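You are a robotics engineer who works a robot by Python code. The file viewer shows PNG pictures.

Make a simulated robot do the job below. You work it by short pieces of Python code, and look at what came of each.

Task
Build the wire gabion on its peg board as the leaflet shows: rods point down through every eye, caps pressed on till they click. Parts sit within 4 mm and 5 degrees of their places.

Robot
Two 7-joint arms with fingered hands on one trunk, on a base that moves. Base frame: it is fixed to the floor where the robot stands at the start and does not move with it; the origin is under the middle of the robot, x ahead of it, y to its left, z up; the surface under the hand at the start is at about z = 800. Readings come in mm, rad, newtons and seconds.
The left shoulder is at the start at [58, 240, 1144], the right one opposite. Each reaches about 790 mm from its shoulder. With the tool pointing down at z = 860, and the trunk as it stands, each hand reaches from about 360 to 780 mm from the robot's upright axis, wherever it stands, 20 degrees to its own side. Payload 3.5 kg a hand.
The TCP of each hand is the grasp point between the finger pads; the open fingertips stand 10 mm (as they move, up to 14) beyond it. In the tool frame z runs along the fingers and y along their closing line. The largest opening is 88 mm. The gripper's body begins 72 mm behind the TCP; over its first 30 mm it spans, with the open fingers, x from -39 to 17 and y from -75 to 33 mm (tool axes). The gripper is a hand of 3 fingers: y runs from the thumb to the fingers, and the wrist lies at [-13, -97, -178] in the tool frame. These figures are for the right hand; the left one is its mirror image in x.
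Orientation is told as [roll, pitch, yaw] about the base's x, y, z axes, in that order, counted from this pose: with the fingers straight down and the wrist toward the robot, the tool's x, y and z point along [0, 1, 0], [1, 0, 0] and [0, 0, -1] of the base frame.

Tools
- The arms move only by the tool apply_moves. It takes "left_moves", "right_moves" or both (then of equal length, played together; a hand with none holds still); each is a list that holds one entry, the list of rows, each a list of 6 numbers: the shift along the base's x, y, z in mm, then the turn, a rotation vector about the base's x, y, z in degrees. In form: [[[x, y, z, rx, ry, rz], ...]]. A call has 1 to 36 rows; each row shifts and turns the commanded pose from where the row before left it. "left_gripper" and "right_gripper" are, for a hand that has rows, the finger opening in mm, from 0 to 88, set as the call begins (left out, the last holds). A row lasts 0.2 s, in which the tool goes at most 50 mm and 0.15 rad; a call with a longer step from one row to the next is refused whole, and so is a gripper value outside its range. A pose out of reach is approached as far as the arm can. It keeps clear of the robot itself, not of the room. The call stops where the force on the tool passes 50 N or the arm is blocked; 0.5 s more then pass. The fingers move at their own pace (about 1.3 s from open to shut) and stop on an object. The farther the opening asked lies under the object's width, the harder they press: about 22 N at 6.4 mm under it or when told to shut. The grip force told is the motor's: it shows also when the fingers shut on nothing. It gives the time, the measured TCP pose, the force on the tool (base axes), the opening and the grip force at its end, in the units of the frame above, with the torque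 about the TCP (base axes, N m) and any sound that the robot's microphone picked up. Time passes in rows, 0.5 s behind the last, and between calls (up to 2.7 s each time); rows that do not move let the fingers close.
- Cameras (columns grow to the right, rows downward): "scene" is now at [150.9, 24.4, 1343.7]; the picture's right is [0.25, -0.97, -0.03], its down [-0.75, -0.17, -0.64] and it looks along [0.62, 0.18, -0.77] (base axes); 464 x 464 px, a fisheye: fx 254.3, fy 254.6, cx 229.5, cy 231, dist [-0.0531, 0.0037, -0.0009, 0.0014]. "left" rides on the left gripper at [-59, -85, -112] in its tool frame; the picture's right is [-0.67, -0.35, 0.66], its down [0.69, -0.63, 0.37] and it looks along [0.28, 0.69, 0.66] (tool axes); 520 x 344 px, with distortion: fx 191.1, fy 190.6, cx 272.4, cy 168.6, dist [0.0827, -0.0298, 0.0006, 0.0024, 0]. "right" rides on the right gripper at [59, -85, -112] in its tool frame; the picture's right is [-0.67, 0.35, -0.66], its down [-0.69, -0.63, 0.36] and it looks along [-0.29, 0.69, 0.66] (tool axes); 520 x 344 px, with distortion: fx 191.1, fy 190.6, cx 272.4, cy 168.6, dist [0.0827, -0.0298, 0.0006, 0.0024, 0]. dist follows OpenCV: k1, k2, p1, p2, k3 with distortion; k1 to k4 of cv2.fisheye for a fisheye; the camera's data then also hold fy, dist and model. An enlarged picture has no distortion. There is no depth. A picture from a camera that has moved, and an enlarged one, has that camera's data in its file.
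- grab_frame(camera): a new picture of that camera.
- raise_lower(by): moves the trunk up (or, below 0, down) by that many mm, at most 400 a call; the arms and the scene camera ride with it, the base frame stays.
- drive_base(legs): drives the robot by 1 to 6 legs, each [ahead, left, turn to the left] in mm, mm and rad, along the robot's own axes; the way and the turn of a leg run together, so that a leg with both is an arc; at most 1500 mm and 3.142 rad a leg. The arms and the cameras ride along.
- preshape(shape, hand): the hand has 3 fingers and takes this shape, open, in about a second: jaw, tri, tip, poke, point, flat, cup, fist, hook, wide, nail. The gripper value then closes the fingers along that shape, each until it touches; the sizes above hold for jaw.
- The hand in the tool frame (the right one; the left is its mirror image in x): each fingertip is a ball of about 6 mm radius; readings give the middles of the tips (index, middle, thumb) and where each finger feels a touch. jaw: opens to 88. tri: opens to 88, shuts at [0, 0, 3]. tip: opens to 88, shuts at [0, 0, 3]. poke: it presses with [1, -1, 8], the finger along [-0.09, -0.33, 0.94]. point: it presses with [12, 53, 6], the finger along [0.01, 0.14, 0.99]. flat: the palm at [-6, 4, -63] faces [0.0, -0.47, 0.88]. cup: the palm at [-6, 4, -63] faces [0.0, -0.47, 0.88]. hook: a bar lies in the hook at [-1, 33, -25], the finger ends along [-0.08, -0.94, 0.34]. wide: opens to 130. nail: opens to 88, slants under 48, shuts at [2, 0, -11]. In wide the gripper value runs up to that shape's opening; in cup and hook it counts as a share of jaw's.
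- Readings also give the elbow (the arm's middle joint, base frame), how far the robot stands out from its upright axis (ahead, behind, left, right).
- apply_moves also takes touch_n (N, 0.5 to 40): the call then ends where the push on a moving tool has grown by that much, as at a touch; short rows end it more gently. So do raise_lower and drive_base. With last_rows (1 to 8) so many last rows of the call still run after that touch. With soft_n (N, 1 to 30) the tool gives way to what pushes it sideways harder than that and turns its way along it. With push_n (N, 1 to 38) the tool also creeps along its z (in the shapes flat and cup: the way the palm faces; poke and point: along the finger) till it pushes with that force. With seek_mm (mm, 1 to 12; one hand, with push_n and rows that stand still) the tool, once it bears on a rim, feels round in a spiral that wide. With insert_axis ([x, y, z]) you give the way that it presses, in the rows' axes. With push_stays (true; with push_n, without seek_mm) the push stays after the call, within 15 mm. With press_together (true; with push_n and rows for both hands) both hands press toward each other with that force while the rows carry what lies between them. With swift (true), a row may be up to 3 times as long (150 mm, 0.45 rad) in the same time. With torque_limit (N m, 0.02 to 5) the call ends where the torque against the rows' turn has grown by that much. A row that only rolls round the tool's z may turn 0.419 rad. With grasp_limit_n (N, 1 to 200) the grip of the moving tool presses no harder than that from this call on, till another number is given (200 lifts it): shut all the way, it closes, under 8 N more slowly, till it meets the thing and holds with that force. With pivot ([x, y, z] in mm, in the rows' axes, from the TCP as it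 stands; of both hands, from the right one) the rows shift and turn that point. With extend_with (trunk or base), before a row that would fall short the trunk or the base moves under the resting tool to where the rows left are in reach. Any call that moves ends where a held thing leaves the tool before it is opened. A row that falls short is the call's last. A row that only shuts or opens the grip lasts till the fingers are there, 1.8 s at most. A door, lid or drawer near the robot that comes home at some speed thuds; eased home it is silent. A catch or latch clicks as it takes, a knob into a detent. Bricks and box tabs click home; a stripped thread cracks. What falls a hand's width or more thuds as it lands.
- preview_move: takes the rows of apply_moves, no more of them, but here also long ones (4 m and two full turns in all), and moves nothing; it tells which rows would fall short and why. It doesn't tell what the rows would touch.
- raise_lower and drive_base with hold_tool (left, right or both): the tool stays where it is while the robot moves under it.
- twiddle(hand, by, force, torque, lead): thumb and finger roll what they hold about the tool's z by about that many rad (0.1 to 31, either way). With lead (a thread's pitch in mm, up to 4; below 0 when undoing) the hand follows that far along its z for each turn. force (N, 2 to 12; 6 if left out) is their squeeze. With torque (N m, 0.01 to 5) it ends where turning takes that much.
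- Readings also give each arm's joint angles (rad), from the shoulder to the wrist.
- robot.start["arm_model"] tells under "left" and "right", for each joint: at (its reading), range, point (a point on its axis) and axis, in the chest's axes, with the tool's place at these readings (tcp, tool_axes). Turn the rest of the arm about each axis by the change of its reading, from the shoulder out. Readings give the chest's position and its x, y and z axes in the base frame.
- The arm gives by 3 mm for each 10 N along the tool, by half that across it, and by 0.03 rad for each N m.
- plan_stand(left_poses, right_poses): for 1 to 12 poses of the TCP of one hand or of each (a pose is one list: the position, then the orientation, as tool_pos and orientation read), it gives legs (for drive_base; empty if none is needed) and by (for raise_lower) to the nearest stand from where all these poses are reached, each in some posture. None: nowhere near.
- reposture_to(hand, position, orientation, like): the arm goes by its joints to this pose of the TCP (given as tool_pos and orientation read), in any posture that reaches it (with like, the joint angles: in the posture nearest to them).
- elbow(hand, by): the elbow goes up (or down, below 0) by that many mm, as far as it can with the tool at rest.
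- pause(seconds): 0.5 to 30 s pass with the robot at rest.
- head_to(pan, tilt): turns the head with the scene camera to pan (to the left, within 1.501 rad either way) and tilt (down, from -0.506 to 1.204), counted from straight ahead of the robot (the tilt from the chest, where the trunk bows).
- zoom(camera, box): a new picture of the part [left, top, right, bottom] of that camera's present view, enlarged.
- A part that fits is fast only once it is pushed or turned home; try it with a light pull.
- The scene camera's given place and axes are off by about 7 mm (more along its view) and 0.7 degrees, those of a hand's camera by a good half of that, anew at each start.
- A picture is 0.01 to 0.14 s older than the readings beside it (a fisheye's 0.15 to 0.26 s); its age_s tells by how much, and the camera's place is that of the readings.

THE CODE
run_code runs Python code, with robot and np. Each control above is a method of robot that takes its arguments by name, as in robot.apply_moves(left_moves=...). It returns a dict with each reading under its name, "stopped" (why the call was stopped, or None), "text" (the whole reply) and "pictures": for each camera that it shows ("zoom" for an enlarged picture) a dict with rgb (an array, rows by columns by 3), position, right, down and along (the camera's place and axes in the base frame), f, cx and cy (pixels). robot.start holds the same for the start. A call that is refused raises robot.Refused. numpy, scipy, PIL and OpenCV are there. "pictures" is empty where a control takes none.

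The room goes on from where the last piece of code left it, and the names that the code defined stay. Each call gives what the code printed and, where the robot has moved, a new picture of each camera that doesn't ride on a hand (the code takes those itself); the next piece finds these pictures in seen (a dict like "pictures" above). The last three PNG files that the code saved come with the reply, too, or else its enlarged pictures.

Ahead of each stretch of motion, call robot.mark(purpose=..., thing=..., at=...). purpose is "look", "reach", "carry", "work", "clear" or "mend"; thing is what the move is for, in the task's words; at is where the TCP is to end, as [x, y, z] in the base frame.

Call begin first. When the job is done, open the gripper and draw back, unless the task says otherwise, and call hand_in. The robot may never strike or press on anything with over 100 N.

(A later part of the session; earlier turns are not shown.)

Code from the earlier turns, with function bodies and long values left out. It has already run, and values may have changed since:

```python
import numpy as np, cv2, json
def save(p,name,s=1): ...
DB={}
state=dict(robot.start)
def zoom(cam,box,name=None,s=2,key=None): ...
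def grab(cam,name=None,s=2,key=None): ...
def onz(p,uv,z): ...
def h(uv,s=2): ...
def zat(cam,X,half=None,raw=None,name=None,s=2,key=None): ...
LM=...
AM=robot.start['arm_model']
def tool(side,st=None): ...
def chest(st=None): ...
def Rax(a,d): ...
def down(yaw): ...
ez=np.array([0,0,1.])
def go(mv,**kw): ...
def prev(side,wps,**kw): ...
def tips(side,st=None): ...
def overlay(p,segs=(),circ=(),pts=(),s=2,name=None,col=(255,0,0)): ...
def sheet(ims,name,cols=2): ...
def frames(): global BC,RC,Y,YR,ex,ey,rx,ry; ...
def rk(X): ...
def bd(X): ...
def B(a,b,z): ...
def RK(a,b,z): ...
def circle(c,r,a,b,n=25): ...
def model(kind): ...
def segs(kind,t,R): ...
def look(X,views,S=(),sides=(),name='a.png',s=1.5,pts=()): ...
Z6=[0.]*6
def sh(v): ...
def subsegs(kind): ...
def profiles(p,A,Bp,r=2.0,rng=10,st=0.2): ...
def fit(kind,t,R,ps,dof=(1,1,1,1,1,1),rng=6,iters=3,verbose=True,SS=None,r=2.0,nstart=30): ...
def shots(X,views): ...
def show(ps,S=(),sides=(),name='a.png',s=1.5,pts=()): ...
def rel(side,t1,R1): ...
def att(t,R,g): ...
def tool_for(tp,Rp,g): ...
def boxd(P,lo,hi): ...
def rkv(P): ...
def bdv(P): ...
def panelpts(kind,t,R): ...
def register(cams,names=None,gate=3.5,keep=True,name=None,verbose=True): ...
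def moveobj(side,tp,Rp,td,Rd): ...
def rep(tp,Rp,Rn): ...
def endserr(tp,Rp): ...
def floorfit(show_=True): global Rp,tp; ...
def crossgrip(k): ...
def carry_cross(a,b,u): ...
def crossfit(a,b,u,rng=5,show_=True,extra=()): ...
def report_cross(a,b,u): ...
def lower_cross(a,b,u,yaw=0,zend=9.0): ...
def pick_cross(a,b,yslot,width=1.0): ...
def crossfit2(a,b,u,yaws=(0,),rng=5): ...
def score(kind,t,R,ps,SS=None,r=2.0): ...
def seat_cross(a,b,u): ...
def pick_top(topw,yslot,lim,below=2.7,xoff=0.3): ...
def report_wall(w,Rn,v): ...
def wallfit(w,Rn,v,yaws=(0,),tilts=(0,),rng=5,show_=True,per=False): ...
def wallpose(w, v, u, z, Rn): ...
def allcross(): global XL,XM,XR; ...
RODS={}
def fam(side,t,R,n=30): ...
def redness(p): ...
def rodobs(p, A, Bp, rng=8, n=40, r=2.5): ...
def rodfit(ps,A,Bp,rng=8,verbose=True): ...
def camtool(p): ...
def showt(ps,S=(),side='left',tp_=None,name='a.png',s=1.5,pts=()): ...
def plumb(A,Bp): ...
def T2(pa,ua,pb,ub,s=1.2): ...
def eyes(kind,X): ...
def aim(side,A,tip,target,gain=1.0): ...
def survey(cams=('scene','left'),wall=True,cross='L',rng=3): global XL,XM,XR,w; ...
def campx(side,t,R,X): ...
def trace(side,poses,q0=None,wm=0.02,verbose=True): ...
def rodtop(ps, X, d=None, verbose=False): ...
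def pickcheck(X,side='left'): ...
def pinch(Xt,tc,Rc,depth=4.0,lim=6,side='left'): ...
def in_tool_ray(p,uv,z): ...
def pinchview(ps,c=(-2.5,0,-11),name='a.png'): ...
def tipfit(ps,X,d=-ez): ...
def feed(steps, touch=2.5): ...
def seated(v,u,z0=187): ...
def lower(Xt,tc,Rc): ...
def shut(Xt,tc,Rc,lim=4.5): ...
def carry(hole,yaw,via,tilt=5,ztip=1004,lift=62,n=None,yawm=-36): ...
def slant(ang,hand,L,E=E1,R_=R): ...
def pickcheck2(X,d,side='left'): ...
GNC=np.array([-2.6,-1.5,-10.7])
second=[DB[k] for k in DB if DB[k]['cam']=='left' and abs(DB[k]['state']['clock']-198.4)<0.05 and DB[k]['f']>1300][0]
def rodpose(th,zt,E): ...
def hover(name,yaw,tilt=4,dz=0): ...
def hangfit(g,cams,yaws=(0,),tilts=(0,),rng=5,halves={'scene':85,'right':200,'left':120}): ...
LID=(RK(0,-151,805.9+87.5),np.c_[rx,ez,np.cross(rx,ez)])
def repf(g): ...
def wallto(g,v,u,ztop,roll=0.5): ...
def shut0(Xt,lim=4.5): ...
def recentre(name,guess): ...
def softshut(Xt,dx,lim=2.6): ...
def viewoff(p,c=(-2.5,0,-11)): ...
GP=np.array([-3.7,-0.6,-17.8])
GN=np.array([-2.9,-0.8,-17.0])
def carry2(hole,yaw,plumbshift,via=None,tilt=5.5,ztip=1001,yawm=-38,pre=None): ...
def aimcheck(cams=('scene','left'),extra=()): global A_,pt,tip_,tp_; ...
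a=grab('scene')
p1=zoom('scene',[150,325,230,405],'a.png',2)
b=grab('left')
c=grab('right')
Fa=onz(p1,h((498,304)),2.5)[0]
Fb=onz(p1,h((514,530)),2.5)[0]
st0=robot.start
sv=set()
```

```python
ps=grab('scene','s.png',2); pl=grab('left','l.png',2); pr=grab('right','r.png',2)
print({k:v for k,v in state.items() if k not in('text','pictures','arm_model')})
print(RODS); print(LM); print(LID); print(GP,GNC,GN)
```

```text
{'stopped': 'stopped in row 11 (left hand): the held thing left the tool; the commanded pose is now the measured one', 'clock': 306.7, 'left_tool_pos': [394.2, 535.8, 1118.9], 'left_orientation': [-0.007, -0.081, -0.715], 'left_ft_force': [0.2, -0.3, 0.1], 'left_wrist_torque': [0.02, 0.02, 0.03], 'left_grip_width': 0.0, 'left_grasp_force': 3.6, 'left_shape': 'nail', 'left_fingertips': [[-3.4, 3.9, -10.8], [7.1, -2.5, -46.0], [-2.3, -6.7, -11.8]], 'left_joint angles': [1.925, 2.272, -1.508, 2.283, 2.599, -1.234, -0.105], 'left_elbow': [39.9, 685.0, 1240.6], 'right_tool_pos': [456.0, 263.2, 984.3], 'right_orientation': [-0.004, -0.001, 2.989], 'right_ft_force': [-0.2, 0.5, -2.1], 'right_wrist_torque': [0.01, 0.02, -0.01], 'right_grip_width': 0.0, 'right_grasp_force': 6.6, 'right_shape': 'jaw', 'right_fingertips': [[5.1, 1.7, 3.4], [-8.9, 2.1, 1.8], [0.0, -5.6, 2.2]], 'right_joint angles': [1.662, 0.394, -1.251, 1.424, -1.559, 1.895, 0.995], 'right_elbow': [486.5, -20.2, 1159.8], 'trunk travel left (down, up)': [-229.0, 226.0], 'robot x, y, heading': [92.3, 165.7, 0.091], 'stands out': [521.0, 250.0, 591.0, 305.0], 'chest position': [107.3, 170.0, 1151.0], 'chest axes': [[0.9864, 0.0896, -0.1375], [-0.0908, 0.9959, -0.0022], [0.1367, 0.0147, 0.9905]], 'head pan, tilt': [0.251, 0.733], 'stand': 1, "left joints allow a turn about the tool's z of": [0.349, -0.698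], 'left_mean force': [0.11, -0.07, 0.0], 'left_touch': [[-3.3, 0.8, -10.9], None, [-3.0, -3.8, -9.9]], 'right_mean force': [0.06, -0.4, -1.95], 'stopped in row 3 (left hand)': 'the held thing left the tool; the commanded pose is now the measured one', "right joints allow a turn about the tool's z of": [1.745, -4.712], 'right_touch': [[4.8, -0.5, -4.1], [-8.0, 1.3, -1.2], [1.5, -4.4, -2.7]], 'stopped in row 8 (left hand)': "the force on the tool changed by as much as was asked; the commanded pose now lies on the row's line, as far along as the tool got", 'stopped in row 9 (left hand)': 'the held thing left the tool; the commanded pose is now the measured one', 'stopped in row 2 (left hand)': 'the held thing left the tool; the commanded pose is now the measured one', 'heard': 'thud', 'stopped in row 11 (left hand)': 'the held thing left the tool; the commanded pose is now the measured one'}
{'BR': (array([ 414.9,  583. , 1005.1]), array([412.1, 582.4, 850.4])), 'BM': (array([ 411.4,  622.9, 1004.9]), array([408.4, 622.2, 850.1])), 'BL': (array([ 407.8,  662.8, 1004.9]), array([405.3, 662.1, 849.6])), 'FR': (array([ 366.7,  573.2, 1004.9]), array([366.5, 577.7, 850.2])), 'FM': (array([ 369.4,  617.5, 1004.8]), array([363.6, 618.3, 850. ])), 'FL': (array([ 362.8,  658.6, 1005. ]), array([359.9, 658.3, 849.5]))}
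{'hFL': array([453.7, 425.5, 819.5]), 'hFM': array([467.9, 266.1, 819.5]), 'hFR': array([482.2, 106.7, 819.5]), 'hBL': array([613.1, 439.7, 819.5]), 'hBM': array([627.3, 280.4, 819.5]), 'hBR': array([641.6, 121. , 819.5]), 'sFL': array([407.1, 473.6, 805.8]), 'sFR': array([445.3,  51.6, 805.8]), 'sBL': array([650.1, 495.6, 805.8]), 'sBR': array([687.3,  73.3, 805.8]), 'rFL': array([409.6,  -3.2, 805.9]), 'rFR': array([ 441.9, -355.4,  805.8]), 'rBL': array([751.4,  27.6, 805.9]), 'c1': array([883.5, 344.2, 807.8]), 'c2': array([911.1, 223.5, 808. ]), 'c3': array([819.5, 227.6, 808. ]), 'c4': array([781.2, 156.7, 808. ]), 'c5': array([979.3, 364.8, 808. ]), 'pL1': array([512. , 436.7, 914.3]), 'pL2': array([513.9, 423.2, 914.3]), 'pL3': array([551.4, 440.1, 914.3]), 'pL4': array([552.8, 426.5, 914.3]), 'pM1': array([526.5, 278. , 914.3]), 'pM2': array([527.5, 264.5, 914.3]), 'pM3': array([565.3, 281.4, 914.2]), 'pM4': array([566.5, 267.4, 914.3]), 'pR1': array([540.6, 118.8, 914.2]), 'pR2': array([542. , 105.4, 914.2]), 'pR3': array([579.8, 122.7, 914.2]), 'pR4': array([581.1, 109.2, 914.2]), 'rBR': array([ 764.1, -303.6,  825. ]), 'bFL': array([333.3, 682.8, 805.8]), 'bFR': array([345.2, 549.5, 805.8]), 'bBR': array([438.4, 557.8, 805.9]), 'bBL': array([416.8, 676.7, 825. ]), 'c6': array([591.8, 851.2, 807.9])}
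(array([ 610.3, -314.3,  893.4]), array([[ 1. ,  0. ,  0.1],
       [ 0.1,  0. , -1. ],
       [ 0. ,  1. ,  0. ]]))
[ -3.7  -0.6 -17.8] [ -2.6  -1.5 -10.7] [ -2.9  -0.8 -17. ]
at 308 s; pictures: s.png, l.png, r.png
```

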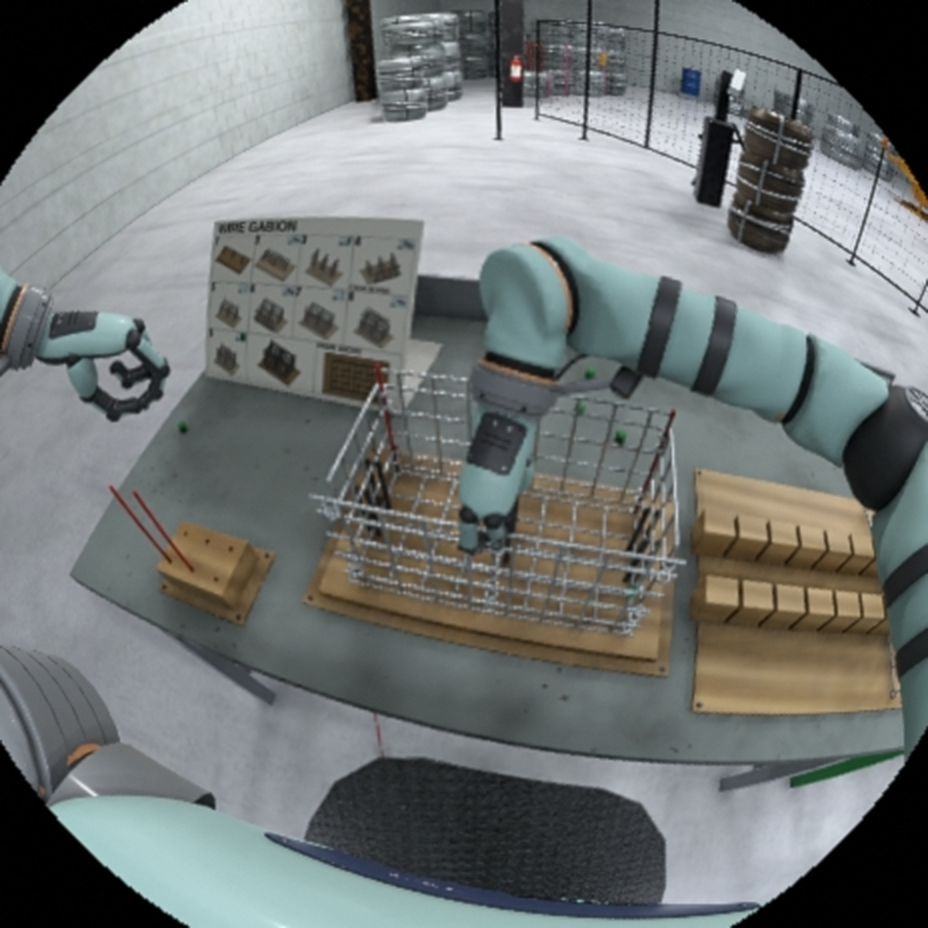

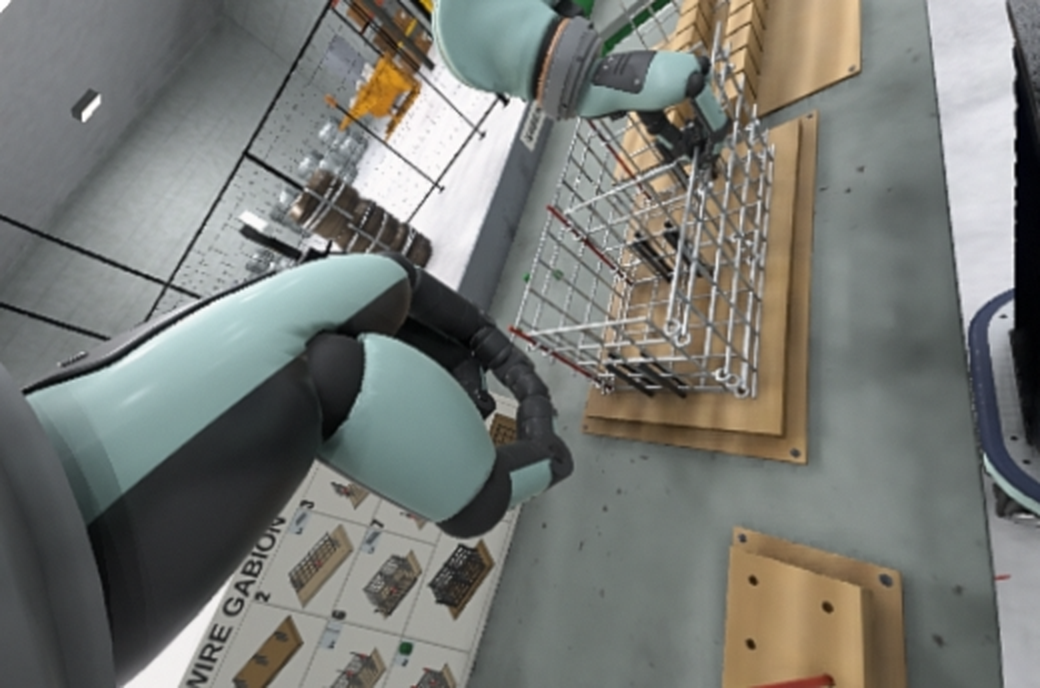

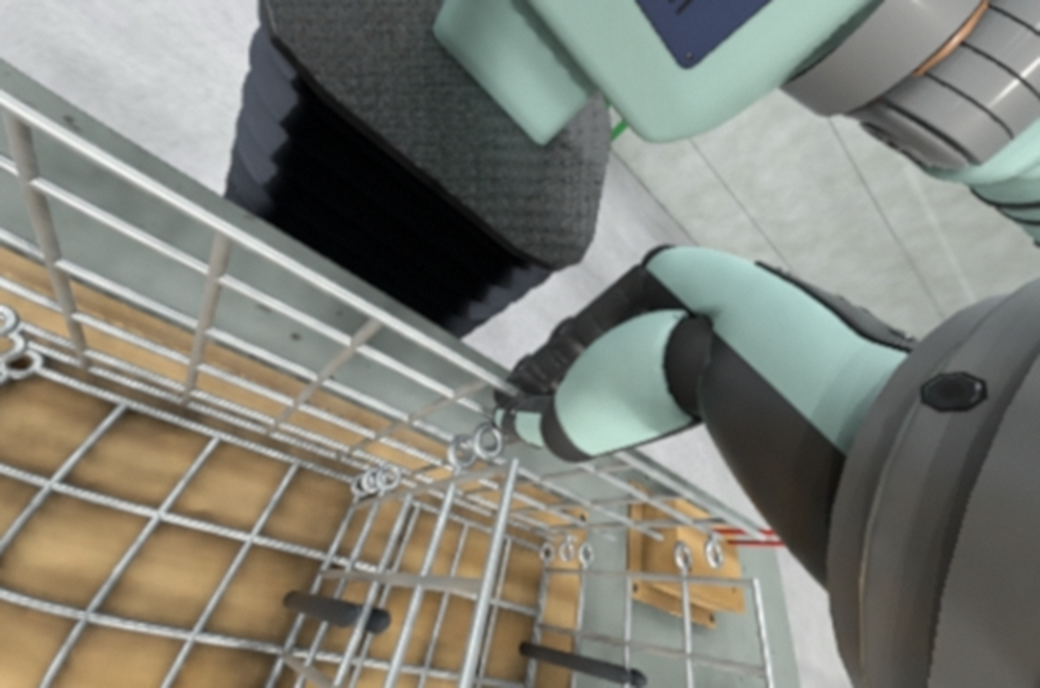

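```python
register(['scene','left'],verbose=False)
for nme in ['FM','FL']:
    ps=shots(RODS[nme][1]+95*ez,[('scene',30),('left',80)])
    print(nme,[p is not None for p in ps]); A,Bq=rodfit(ps,RODS[nme][0],RODS[nme][1],rng=6); print(A,Bq,RODS[nme])
c_,C_=chest()
for nme in ['FM','FL']:
  for yaw in (-55,-45,-38,-30):
    Rf=down(yaw)@Rax([1,0,0],-5); X=RODS[nme][0]; t=X-Rf@GP
    q=trace('left',[(t+60*ez,Rf),(t,Rf)],verbose=False)[-1]; rg=np.array(AM['left']['range'])
    print(nme,yaw,q.round(2),np.minimum(q-rg[:,0],rg[:,1]-q).round(2))
print(np.array(AM['left']['range']).round(2).tolist())
W,E=model('floor'); print([(np.round(a,1).tolist(),np.round(b,1).tolist()) for a,b in W]); print(E)
W,E=model('wall'); print([(np.round(a,1).tolist(),np.round(b,1).tolist()) for a,b in W]); print(E)
```

```text
FM [True, False]
n [40] rms 0.02 width 4.3 lean [ 1.9 -0.2]
[ 369.4  617.4 1004.8] [364.3 618.  850. ] (array([ 369.4,  617.5, 1004.8]), array([363.6, 618.3, 850. ]))
FL [True, False]
n [40] rms 0.02 width 4.1 lean [0.8 0.2]
[ 363.   658.6 1005. ] [360.7 658.  849.5] (array([ 362.8,  658.6, 1005. ]), array([359.9, 658.3, 849.5]))
FM -55 [ 2.   2.3 -2.1  2.   2.7 -1.2 -0.9] [1.  0.3 0.5 0.5 0.2 1.7 2.1]
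FM -45 [ 1.9  2.3 -2.1  2.1  2.6 -1.1 -0.8] [1.  0.2 0.5 0.4 0.3 1.8 2.2]
FM -38 [ 1.9  2.4 -2.   2.2  2.5 -1.  -0.7] [1.1 0.2 0.5 0.3 0.4 1.9 2.3]
FM -30 [ 1.8  2.4 -2.   2.2  2.4 -0.8 -0.5] [1.1 0.2 0.6 0.3 0.5 2.  2.5]
FL -55 [ 2.1  2.3 -2.2  1.9  2.8 -1.3 -1. ] [0.9 0.3 0.4 0.6 0.1 1.5 2. ]
FL -45 [ 2.   2.4 -2.1  2.   2.6 -1.2 -0.9] [0.9 0.2 0.5 0.6 0.2 1.7 2.1]
FL -38 [ 2.   2.4 -2.1  2.   2.6 -1.1 -0.8] [1.  0.2 0.5 0.5 0.3 1.8 2.2]
FL -30 [ 1.9  2.4 -2.   2.1  2.5 -1.  -0.7] [1.1 0.1 0.5 0.4 0.4 1.9 2.4]
[[-1.15, 2.97], [-0.4, 2.57], [-2.57, 2.57], [0.03, 2.51], [-2.86, 2.86], [-2.86, 2.86], [-3.0, 3.0]]
[]
[]
[([-168.0, 0.0, 0.0], [168.0, 0.0, 0.0]), ([-168.0, 24.0, 0.0], [168.0, 24.0, 0.0]), ([-168.0, 64.0, 0.0], [168.0, 64.0, 0.0]), ([-168.0, 104.0, 0.0], [168.0, 104.0, 0.0]), ([-168.0, 144.0, 0.0], [168.0, 144.0, 0.0]), ([-168.0, 168.0, 0.0], [168.0, 168.0, 0.0]), ([-140.0, 0.0, 0.0], [-140.0, 168.0, 0.0]), ([-100.0, 0.0, 0.0], [-100.0, 168.0, 0.0]), ([-60.0, 0.0, 0.0], [-60.0, 168.0, 0.0]), ([-20.0, 0.0, 0.0], [-20.0, 168.0, 0.0]), ([20.0, 0.0, 0.0], [20.0, 168.0, 0.0]), ([60.0, 0.0, 0.0], [60.0, 168.0, 0.0]), ([100.0, 0.0, 0.0], [100.0, 168.0, 0.0]), ([140.0, 0.0, 0.0], [140.0, 168.0, 0.0])]
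[(array([-160.,   24.,   10.]), 1), (array([-160.,  144.,   10.]), 1), (array([ 0., 24., 10.]), 1), (array([  0., 144.,  10.]), 1), (array([160.,  24.,  10.]), 1), (array([160., 144.,  10.]), 1)]
at 308 s; pictures: 3655_zoom.png, 3657_zoom.png, 3660_zoom.png
```

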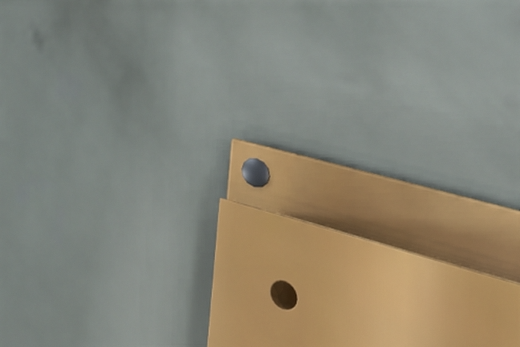

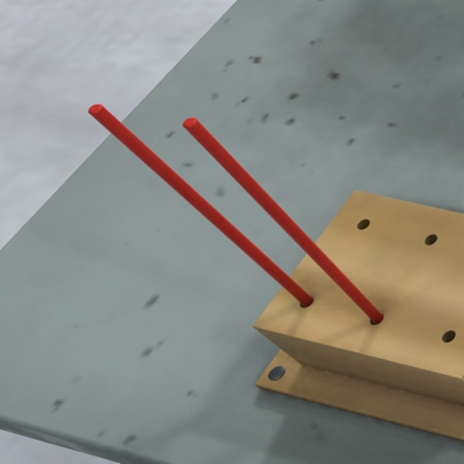

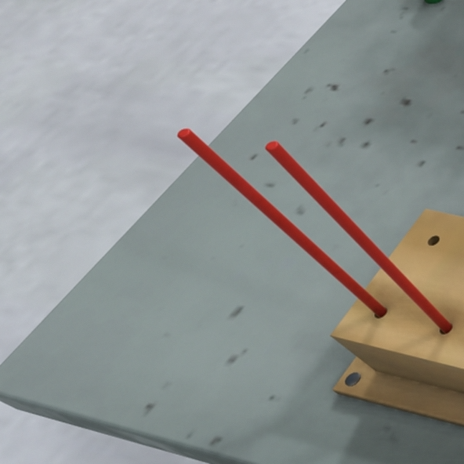

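```python
X=RODS['FM'][0]; Rf=down(-45)@Rax([1,0,0],-5); hv=X-Rf@[-2.8,-0.4,2]; t,R=tool('left')
robot.mark(purpose='reach',thing='front-left rod',at=[float(x) for x in hv-[0,0,19]])
mv=prev('left',[(hv+[2,-6,28],Rf),(hv,Rf)],blend=0.45,vmax=35)
mv['left_moves'][0]+=[Z6]
r=go(mv,left_gripper=14,grasp_limit_n=200)
Xt,tc,Rc=pickcheck(X)
```

```text
6 every row is in reach
left fingertips at the last pose, as now bent (base frame): [[372.0, 615.0, 1018.0], [372.0, 629.0, 1052.0], [365.0, 623.0, 1018.0]]
stopped: None clock 309.5
left [370.8, 618.7, 1006.7] [-0.06, -4.81, -45.32] F [0.8, 0.4, -0.4] M [-0.01, 0.02, -0.01] w 13.2 g 0.2 q [1.932, 2.37, -1.976, 2.124, 2.59, -1.129, -0.726] elb [18.8, 676.7, 1215.0]
  > right_touch: [[4.0, -0.2, -2.5], [-10.2, 3.1, -4.4], [0.7, -3.1, -3.1]]
  > left joints allow a turn about the tool's z of: [0.698, -0.873]
top [ 368.9  617.3 1005.6] [0.4 0.4] in tool: by camera [-2.7 -0.3  1.4] by reading [-2.3 -0.4  1.1] [[-2.8, 12.6, -10.2], [7.2, -2.8, -40.1], [-1.2, -14.4, -11.2]]
at 309 s; pictures: scene, a.png
```

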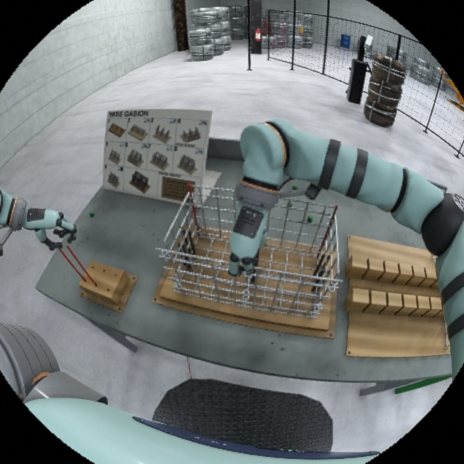

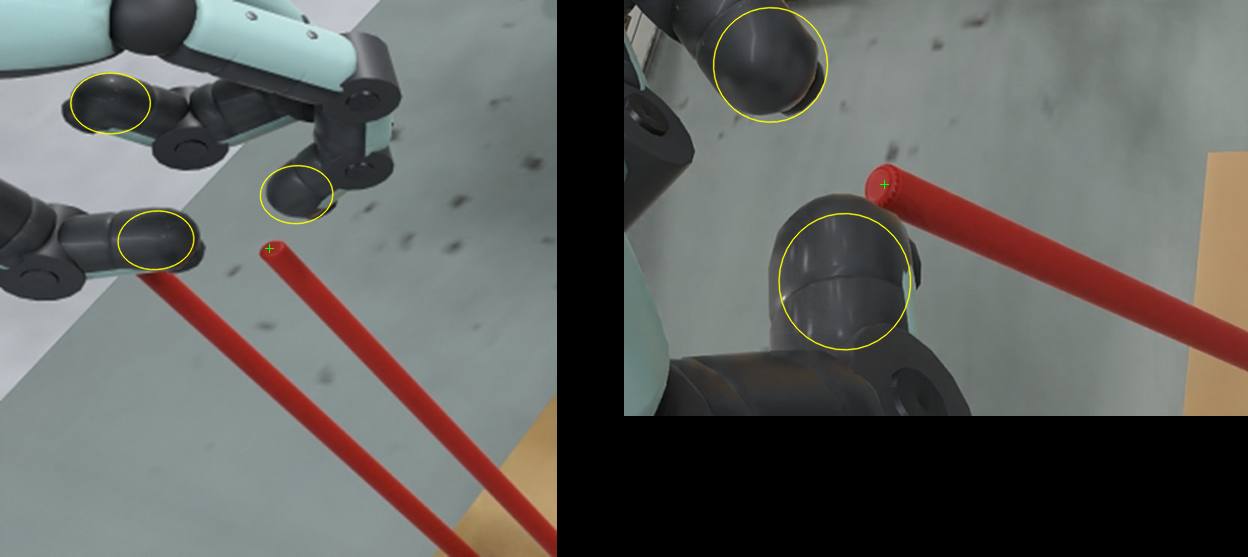

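```python
GP=np.array([-2.7,-0.6,-17.5])
d=Xt-(tc+Rc@GP); print(d)
go({'left_moves':[[sh(d*[0.7,0.7,0.5]),sh(d*[0.3,0.3,0.5]),Z6,Z6]]})
Xt,tc,Rc=pickcheck(Xt); p=zat('left',Xt-8*ez,half=30); print('view',viewoff(p), 'second',viewoff(second)); pinchview([second,p],name='b.png')
```

```text
[  1.4  -1.3 -18.7]
stopped: None clock 310.4
left [372.1, 617.2, 988.1] [-0.06, -4.81, -45.32] F [-0.8, -1.0, 0.4] M [0.0, -0.02, -0.03] w 13.2 g 0.0 q [1.929, 2.354, -2.04, 2.126, 2.56, -1.059, -0.78] elb [19.7, 676.6, 1216.1]
  > left_mean force: [0.09, 0.08, -0.1]
  > right_mean force: [0.25, -0.02, -2.62]
  > right_touch: [[4.7, 0.3, -3.4], [-7.6, 3.2, -1.8], [1.1, -2.4, -2.7]]
  > left joints allow a turn about the tool's z of: [0.873, -0.698]
top [ 368.8  617.3 1005.5] [0.3 0.3] in tool: by camera [ -2.8  -1.  -17.4] by reading [ -2.3  -0.9 -17.5] [[-2.8, 12.6, -10.2], [7.2, -2.8, -40.1], [-1.2, -14.4, -11.2]]
view 0.7 second -0.1
at 310 s; pictures: scene, a.png, b.png
```

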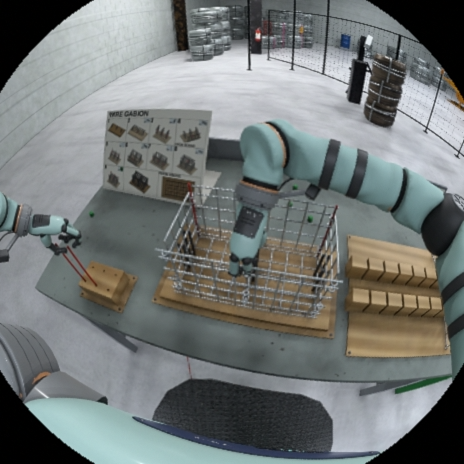

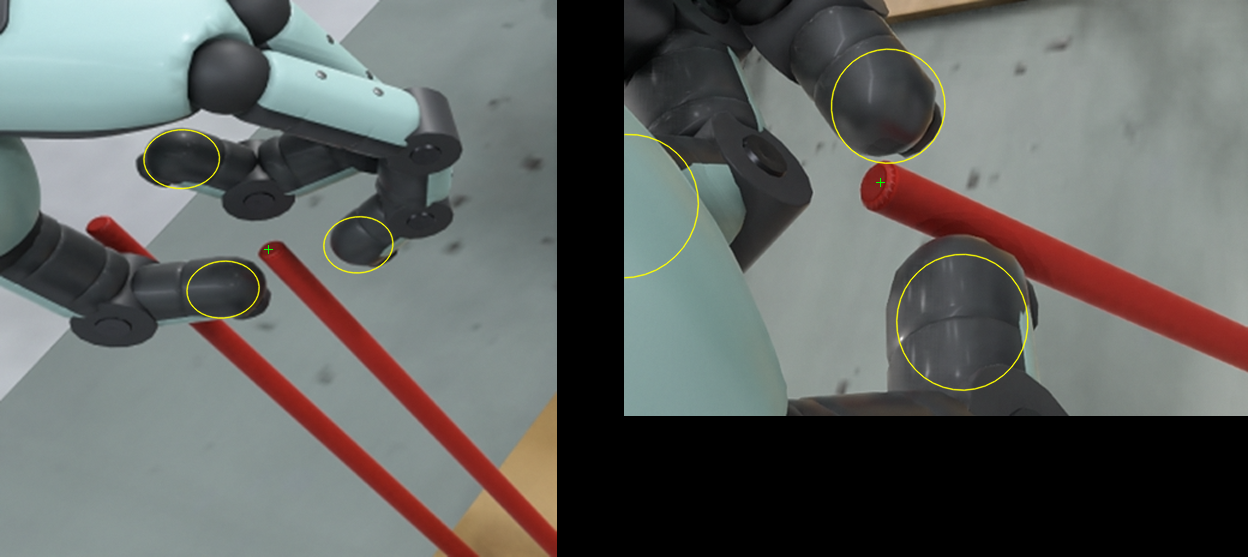

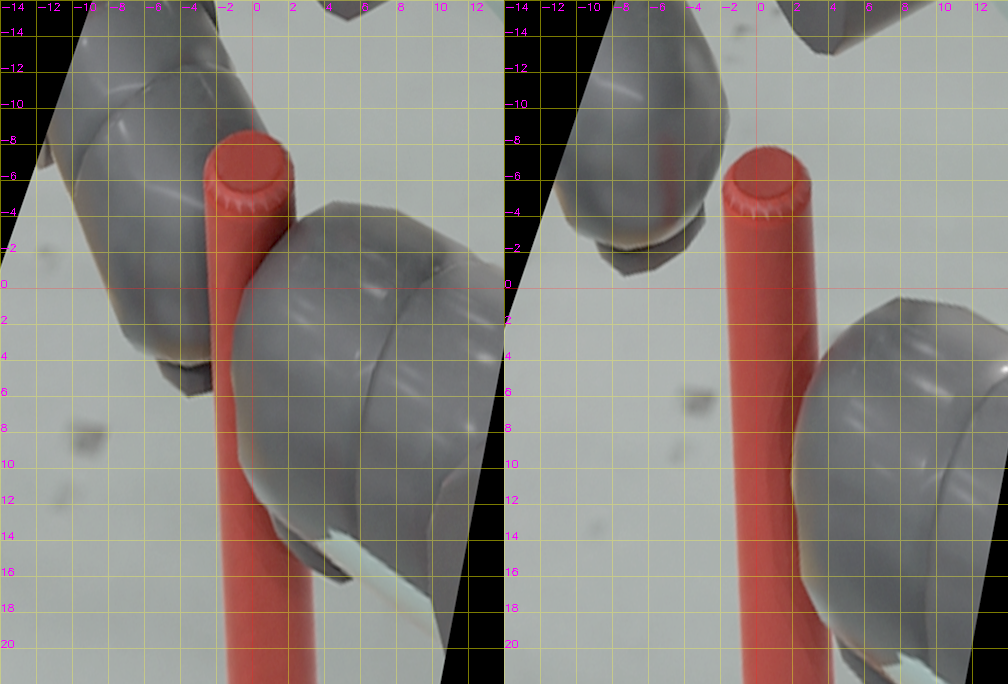

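```python
t,R=tool('left'); d=R@[1.0,-0.1,0]; d[2]=-0.3
go({'left_moves':[[sh(d),Z6,Z6]]})
Xt,tc,Rc=pickcheck(Xt); p=zat('left',Xt-8*ez,half=30); print('view',viewoff(p)); pinchview([second,p],name='b.png')
```

```text
stopped: None clock 311.3
left [374.3, 619.4, 988.1] [-0.06, -4.81, -45.32] F [0.1, -0.6, 0.3] M [0.01, -0.01, 0.04] w 13.2 g 0.1 q [1.929, 2.349, -2.044, 2.121, 2.562, -1.058, -0.785] elb [24.6, 676.8, 1216.5]
  > left_mean force: [-0.28, 0.03, -0.24]
  > right_mean force: [0.04, -0.08, -2.21]
  > right_touch: [[5.3, 0.0, -3.4], [-8.0, 3.5, -3.0], [0.7, -3.3, -3.0]]
  > left joints allow a turn about the tool's z of: [0.873, -0.698]
top [ 368.9  617.4 1005.4] [0.3 0.3] in tool: by camera [ -4.4  -0.7 -18.2] by reading [ -5.2  -0.9 -17.4] [[-2.8, 12.6, -10.2], [7.2, -2.8, -40.1], [-1.2, -14.4, -11.2]]
view -0.75
at 311 s; pictures: scene, a.png, b.png
```

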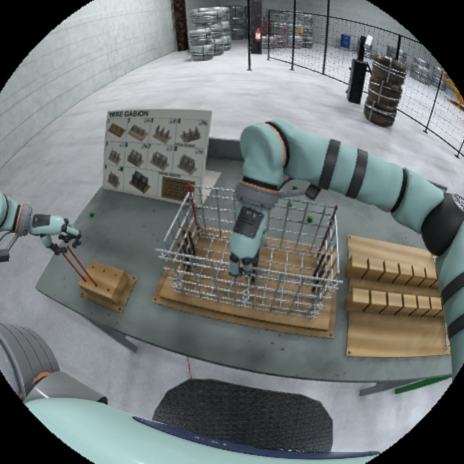

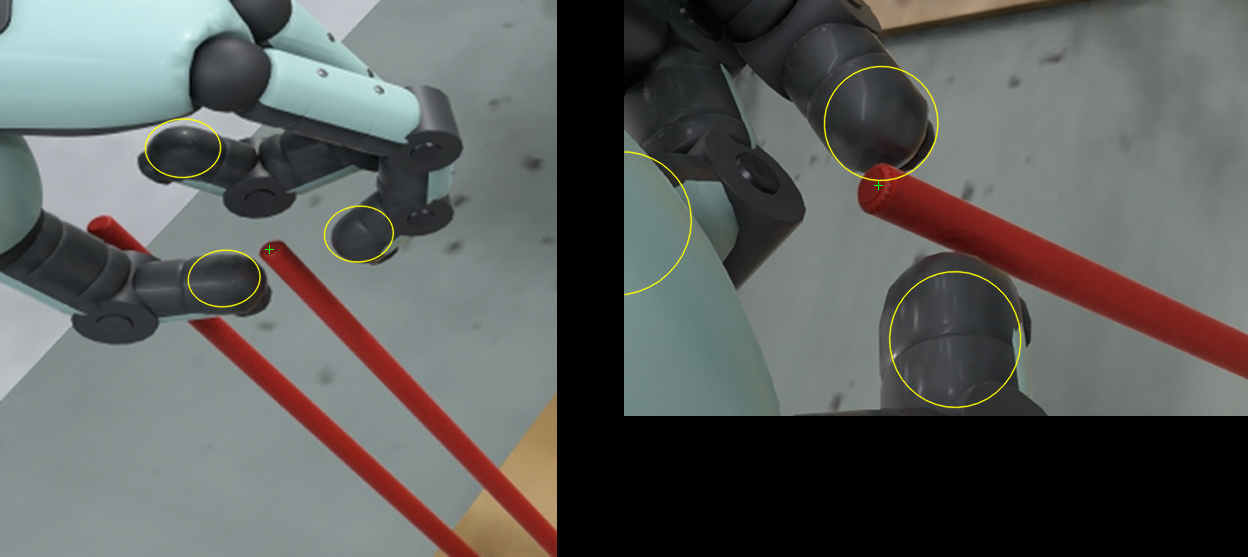

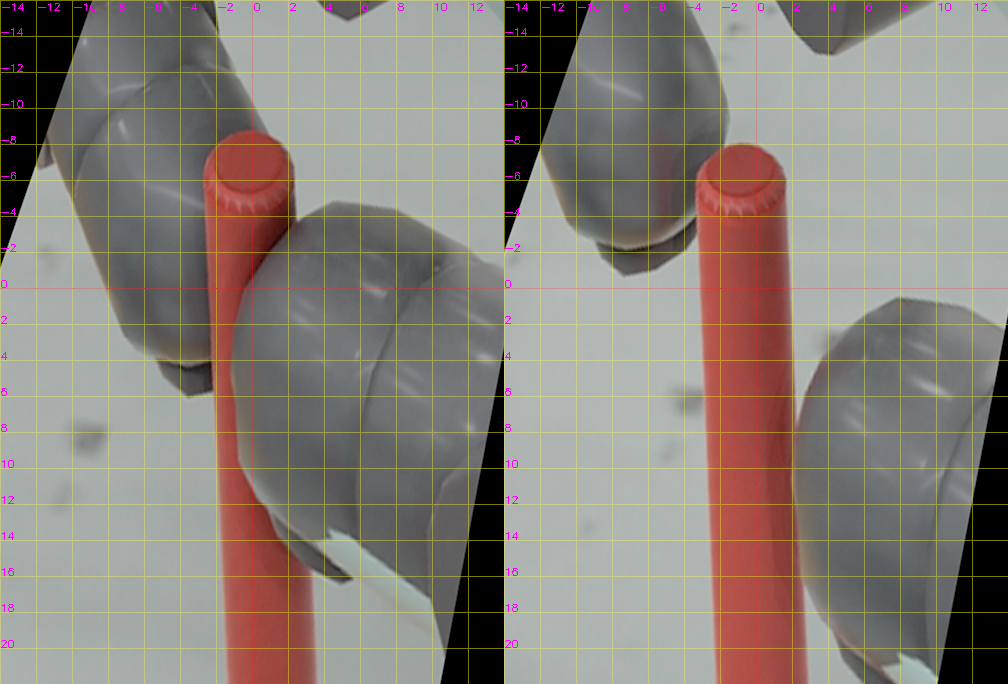

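```python
t,R=tool('left'); d=R@[-0.6,0,0]; d[2]=0
go({'left_moves':[[sh(d),Z6,Z6]]})
p=zat('left',Xt-8*ez,half=30); v=viewoff(p); print('view',v); pinchview([second,p],name='b.png')
if -0.45<=v<=0.2:
    ok=shut0(Xt,4.5); print(ok)
```

```text
stopped: None clock 312.0
left [374.3, 619.4, 988.1] [-0.06, -4.81, -45.32] F [0.3, 0.0, 0.2] M [-0.01, 0.01, 0.0] w 13.2 g 0.1 q [1.929, 2.349, -2.044, 2.121, 2.562, -1.058, -0.785] elb [24.6, 676.8, 1216.5]
  > left_mean force: [-0.09, -0.13, 0.36]
  > right_mean force: [0.43, 0.28, -2.69]
  > right_touch: [[5.2, -0.2, -2.3], [-8.9, 3.0, -2.9], [0.5, -3.3, -2.5]]
  > left joints allow a turn about the tool's z of: [0.873, -0.698]
view -0.75
at 312 s; pictures: scene, b.png
```

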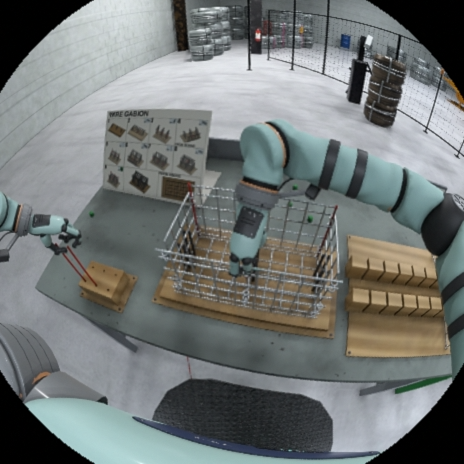

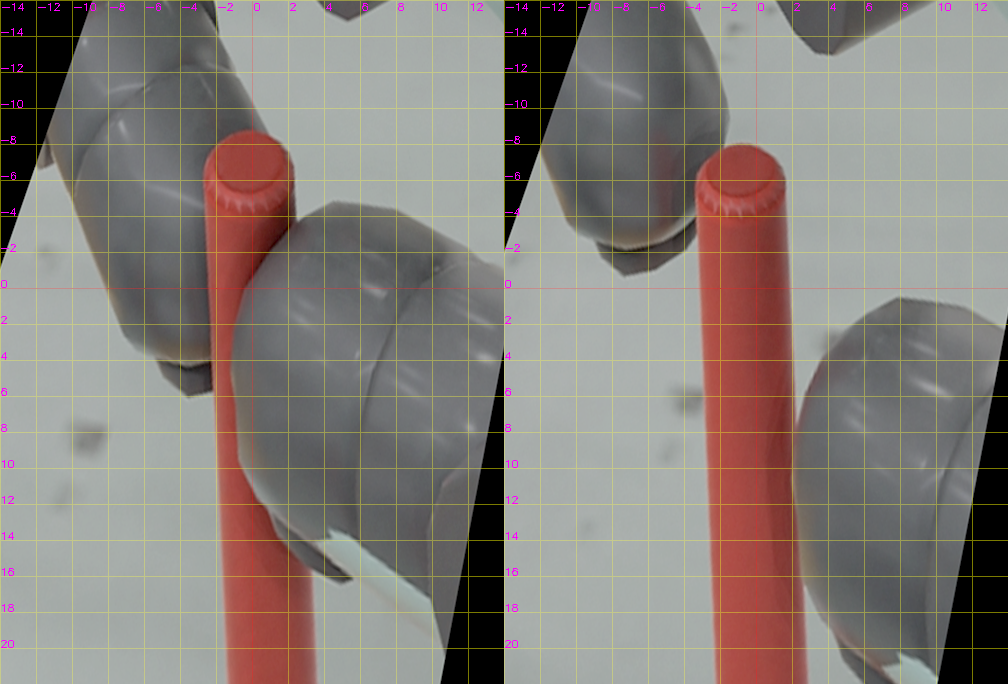

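```python
t,R=tool('left'); d=R@[-0.4,0,0]; d[2]=0
go({'left_moves':[[sh(d),Z6]]})
p=zat('left',Xt-8*ez,half=30); v=viewoff(p); print('view',v); pinchview([second,p],name='b.png')
if -0.45<=v<=0.25:
    ok=shut0(Xt,4.5); print(ok)
```

```text
stopped: None clock 312.5
left [373.9, 618.9, 988.3] [-0.06, -4.81, -45.32] F [0.0, 0.0, -0.2] M [0.0, 0.01, 0.02] w 13.2 g 0.0 q [1.929, 2.351, -2.044, 2.122, 2.56, -1.058, -0.785] elb [18.5, 677.7, 1215.4]
  > right_touch: [[4.7, 0.2, -3.4], [-8.1, 2.5, -2.7], [0.7, -3.5, -3.3]]
  > left joints allow a turn about the tool's z of: [0.873, -0.698]
view -0.2
stopped: None clock 313.8
left [373.9, 619.0, 988.2] [-0.06, -4.81, -45.32] F [-0.1, -0.3, 0.3] M [-0.01, 0.01, 0.01] w 0.1 g 4.6 q [1.929, 2.351, -2.044, 2.122, 2.56, -1.058, -0.785] elb [18.5, 677.7, 1215.4]
  > left_mean force: [0.03, -0.05, -0.06]
  > right_mean force: [0.04, -0.14, -2.78]
  > right_touch: [[4.6, 0.4, -3.0], [-8.2, 3.4, -3.0], [0.7, -2.9, -2.9]]
  > left joints allow a turn about the tool's z of: [0.873, -0.698]
[[-4.4, 1.7, -10.9], [7.2, -3.0, -40.6], [-1.9, -5.7, -11.5]]
view -4.6
False
at 314 s; pictures: scene, b.png
```

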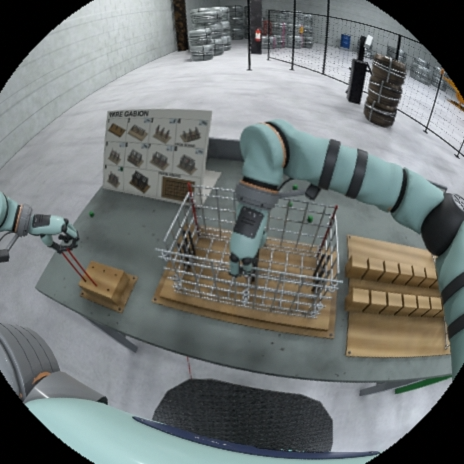

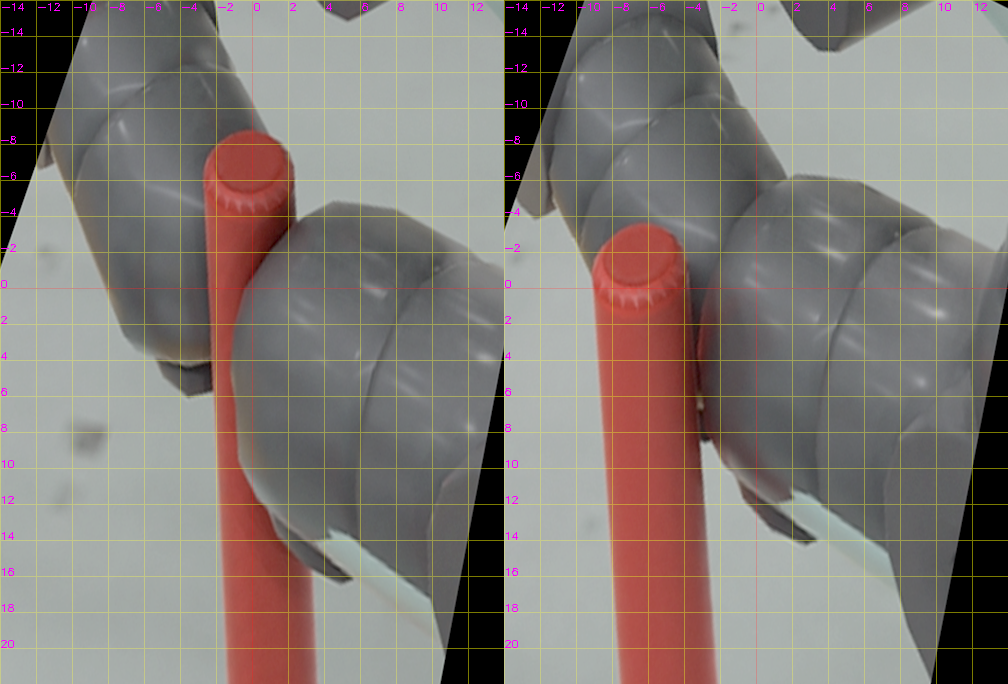

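```python
t,R=tool('left'); P=t+R@np.array([-2.6,-1.5,-10])
a=zat('scene',P,half=8); b=zat('left',P,half=28); rr=grab('right'); c=zat('right',P,half=14)
print([x is not None for x in (a,b,c)])
ims=[np.clip(255*(cv2.resize(np.asarray(x['rgb']),None,fx=1.4,fy=1.4,interpolation=cv2.INTER_CUBIC)/255.)**0.55,0,255).astype(np.uint8) for x in (a,b,c) if x is not None]
sheet(ims,'a.png')
def side(yaw,up=-1):
    z=np.array([np.cos(np.radians(yaw)),np.sin(np.radians(yaw)),0]); x=up*ez; return np.c_[x,np.cross(z,x),z]
for up in(-1,1):
  for yaw in(-120,-90,-60,-30,0):
    Rs=side(yaw,up); print('up',up,'yaw',yaw)
    for nm,X in(('blk',[363,658,998]),('hi',[454,425,1198]),('lo',[454,425,1006])):
        print('    ',nm,fam('left',np.array(X)-Rs@[-2.6,-1.3,-8],Rs,n=14))
```

```text
[True, True, True]
up -1 yaw -120
     blk ['A m0.45 q[0.18, 1.44, -0.43, 1.12, -1.01, 2.41, 1.79] el[143.0, 709.0, 1095.0]', 'B m0.41 q[0.77, 1.62, -1.45, 1.14, -1.95, -2.45, 0.2] el[186.0, 709.0, 1156.0]']
     hi ['A m0.33 q[0.91, 1.73, -0.79, 1.93, -0.11, 1.24, 2.67] el[183.0, 704.0, 1209.0]', 'B m0.09 q[0.59, 1.59, -0.35, 1.91, -2.77, -1.21, 0.4] el[184.0, 709.0, 1165.0]']
     lo ['A m0.07 q[0.3, 0.46, 0.31, 1.76, -1.78, 2.02, 2.93] el[196.0, 554.0, 888.0]', 'B m0.09 q[0.62, 1.42, -0.88, 1.78, -2.77, -1.26, -0.1] el[206.0, 702.0, 1105.0]']
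up -1 yaw -90
     blk ['A m0.71 q[0.74, 1.85, -1.67, 1.51, 0.05, 1.89, 1.56] el[138.0, 707.0, 1209.0]', 'B m0.75 q[-0.17, 1.81, -0.67, 1.48, -1.97, -1.81, -0.32] el[115.0, 709.0, 1196.0]']
     hi ['A m0.23 q[0.33, 2.29, -0.5, 2.29, 0.89, 0.97, 1.99] el[121.0, 647.0, 1337.0]', 'B m0.20 q[0.76, 2.14, -0.83, 2.31, -2.0, -0.76, -0.55] el[106.0, 675.0, 1293.0]']
     lo ['A m0.36 q[1.17, 1.7, -1.79, 2.15, 0.73, 0.93, 1.53] el[191.0, 705.0, 1197.0]', 'B m0.39 q[0.1, 1.54, -0.51, 2.13, -2.45, -0.63, -0.78] el[131.0, 712.0, 1120.0]']
up -1 yaw -60
     blk ['A m0.54 q[0.76, 2.03, -1.87, 1.9, 0.66, 1.57, 1.35] el[105.0, 695.0, 1248.0]', 'B m0.51 q[-0.39, 2.06, -0.8, 1.88, -1.32, -1.74, -0.84] el[137.0, 692.0, 1256.0]']
     hi []
     lo ['A m0.05 q[1.37, 1.66, -2.18, 2.47, 1.48, 1.25, 0.55] el[204.0, 702.0, 1202.0]', 'B m0.06 q[0.1, 1.61, -0.72, 2.46, -1.02, -0.84, -2.15] el[127.0, 714.0, 1138.0]']
up -1 yaw -30
     blk ['A m0.26 q[-0.89, 0.85, 0.49, 2.22, 0.98, 0.26, 1.48] el[-102.0, 604.0, 1062.0]', 'B m0.27 q[-0.6, 2.15, -0.69, 2.24, -0.63, -1.93, -1.13] el[159.0, 684.0, 1269.0]']
     hi []
     lo []
up -1 yaw 0
     blk ['A m0.04 q[-0.94, 1.66, 0.01, 2.47, 1.71, 1.86, 0.14] el[51.0, 703.0, 1190.0]', 'B m0.09 q[2.68, 1.95, 2.46, 2.42, -0.18, -2.12, -1.5] el[117.0, 700.0, 1223.0]']
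     hi []
     lo ['A m0.02 q[-0.19, 0.09, -0.54, 2.49, 1.48, 1.29, -1.04] el[47.0, 416.0, 854.0]', 'B m0.02 q[-0.15, 0.15, -0.56, 2.5, -0.9, -1.38, 2.87] el[55.0, 435.0, 853.0]']
up 1 yaw -120
     blk []
     hi []
     lo []
up 1 yaw -90
     blk []
     hi ['A m0.58 q[1.21, 1.39, -0.86, 1.6, -0.74, 2.28, -0.69] el[278.0, 679.0, 1174.0]']
     lo ['A m0.55 q[0.93, 1.21, -0.98, 1.5, -1.09, 2.32, -1.09] el[281.0, 670.0, 1091.0]', 'B m0.00 q[1.89, 1.06, -2.57, 1.5, -1.96, -2.35, 3.0] el[365.0, 599.0, 1243.0]']
up 1 yaw -60
     blk []
     hi ['A m0.59 q[0.69, 0.68, 0.42, 1.92, -1.42, 2.0, 0.4] el[293.0, 601.0, 975.0]']
     lo ['A m0.00 q[-1.15, 2.51, 0.47, 1.71, 0.05, 1.84, -1.6] el[285.0, 630.0, 1255.0]', 'B m0.08 q[1.32, 1.57, -1.73, 1.86, -2.48, -1.55, 2.92] el[234.0, 695.0, 1193.0]']
up 1 yaw -30
     blk ['A m0.62 q[0.96, 1.94, -1.85, 1.57, -0.27, 2.08, -1.64] el[124.0, 702.0, 1232.0]', 'B m0.09 q[0.13, 1.95, -1.03, 1.57, -1.94, -2.09, 2.91] el[126.0, 701.0, 1232.0]']
     hi ['A m0.29 q[-0.69, 1.71, 0.93, 2.23, 0.05, 0.78, -0.24] el[90.0, 704.0, 1213.0]', 'B m0.08 q[0.81, 2.19, -0.78, 2.3, -2.13, -1.01, 2.92] el[94.0, 667.0, 1305.0]']
     lo ['A m0.32 q[0.08, 1.64, -0.45, 2.2, 0.13, 0.83, -0.95] el[130.0, 713.0, 1154.0]', 'B m0.30 q[1.62, 1.75, -2.22, 2.22, -2.17, -1.03, 2.27] el[187.0, 699.0, 1229.0]']
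up 1 yaw 0
     blk ['A m0.48 q[-0.67, 0.86, 0.69, 1.93, -0.77, 1.21, -0.34] el[-62.0, 623.0, 1027.0]', 'B m0.44 q[0.64, 2.12, -1.71, 1.97, -1.76, -1.65, 2.41] el[95.0, 683.0, 1274.0]']
     hi []
     lo ['A m0.00 q[-0.22, 0.38, 0.25, 2.51, -1.97, 0.94, 0.64] el[34.0, 522.0, 880.0]', 'B m0.00 q[-0.27, 1.36, -0.14, 2.51, -1.32, -0.24, 0.9] el[68.0, 701.0, 1080.0]']
at 314 s; pictures: a.png
```

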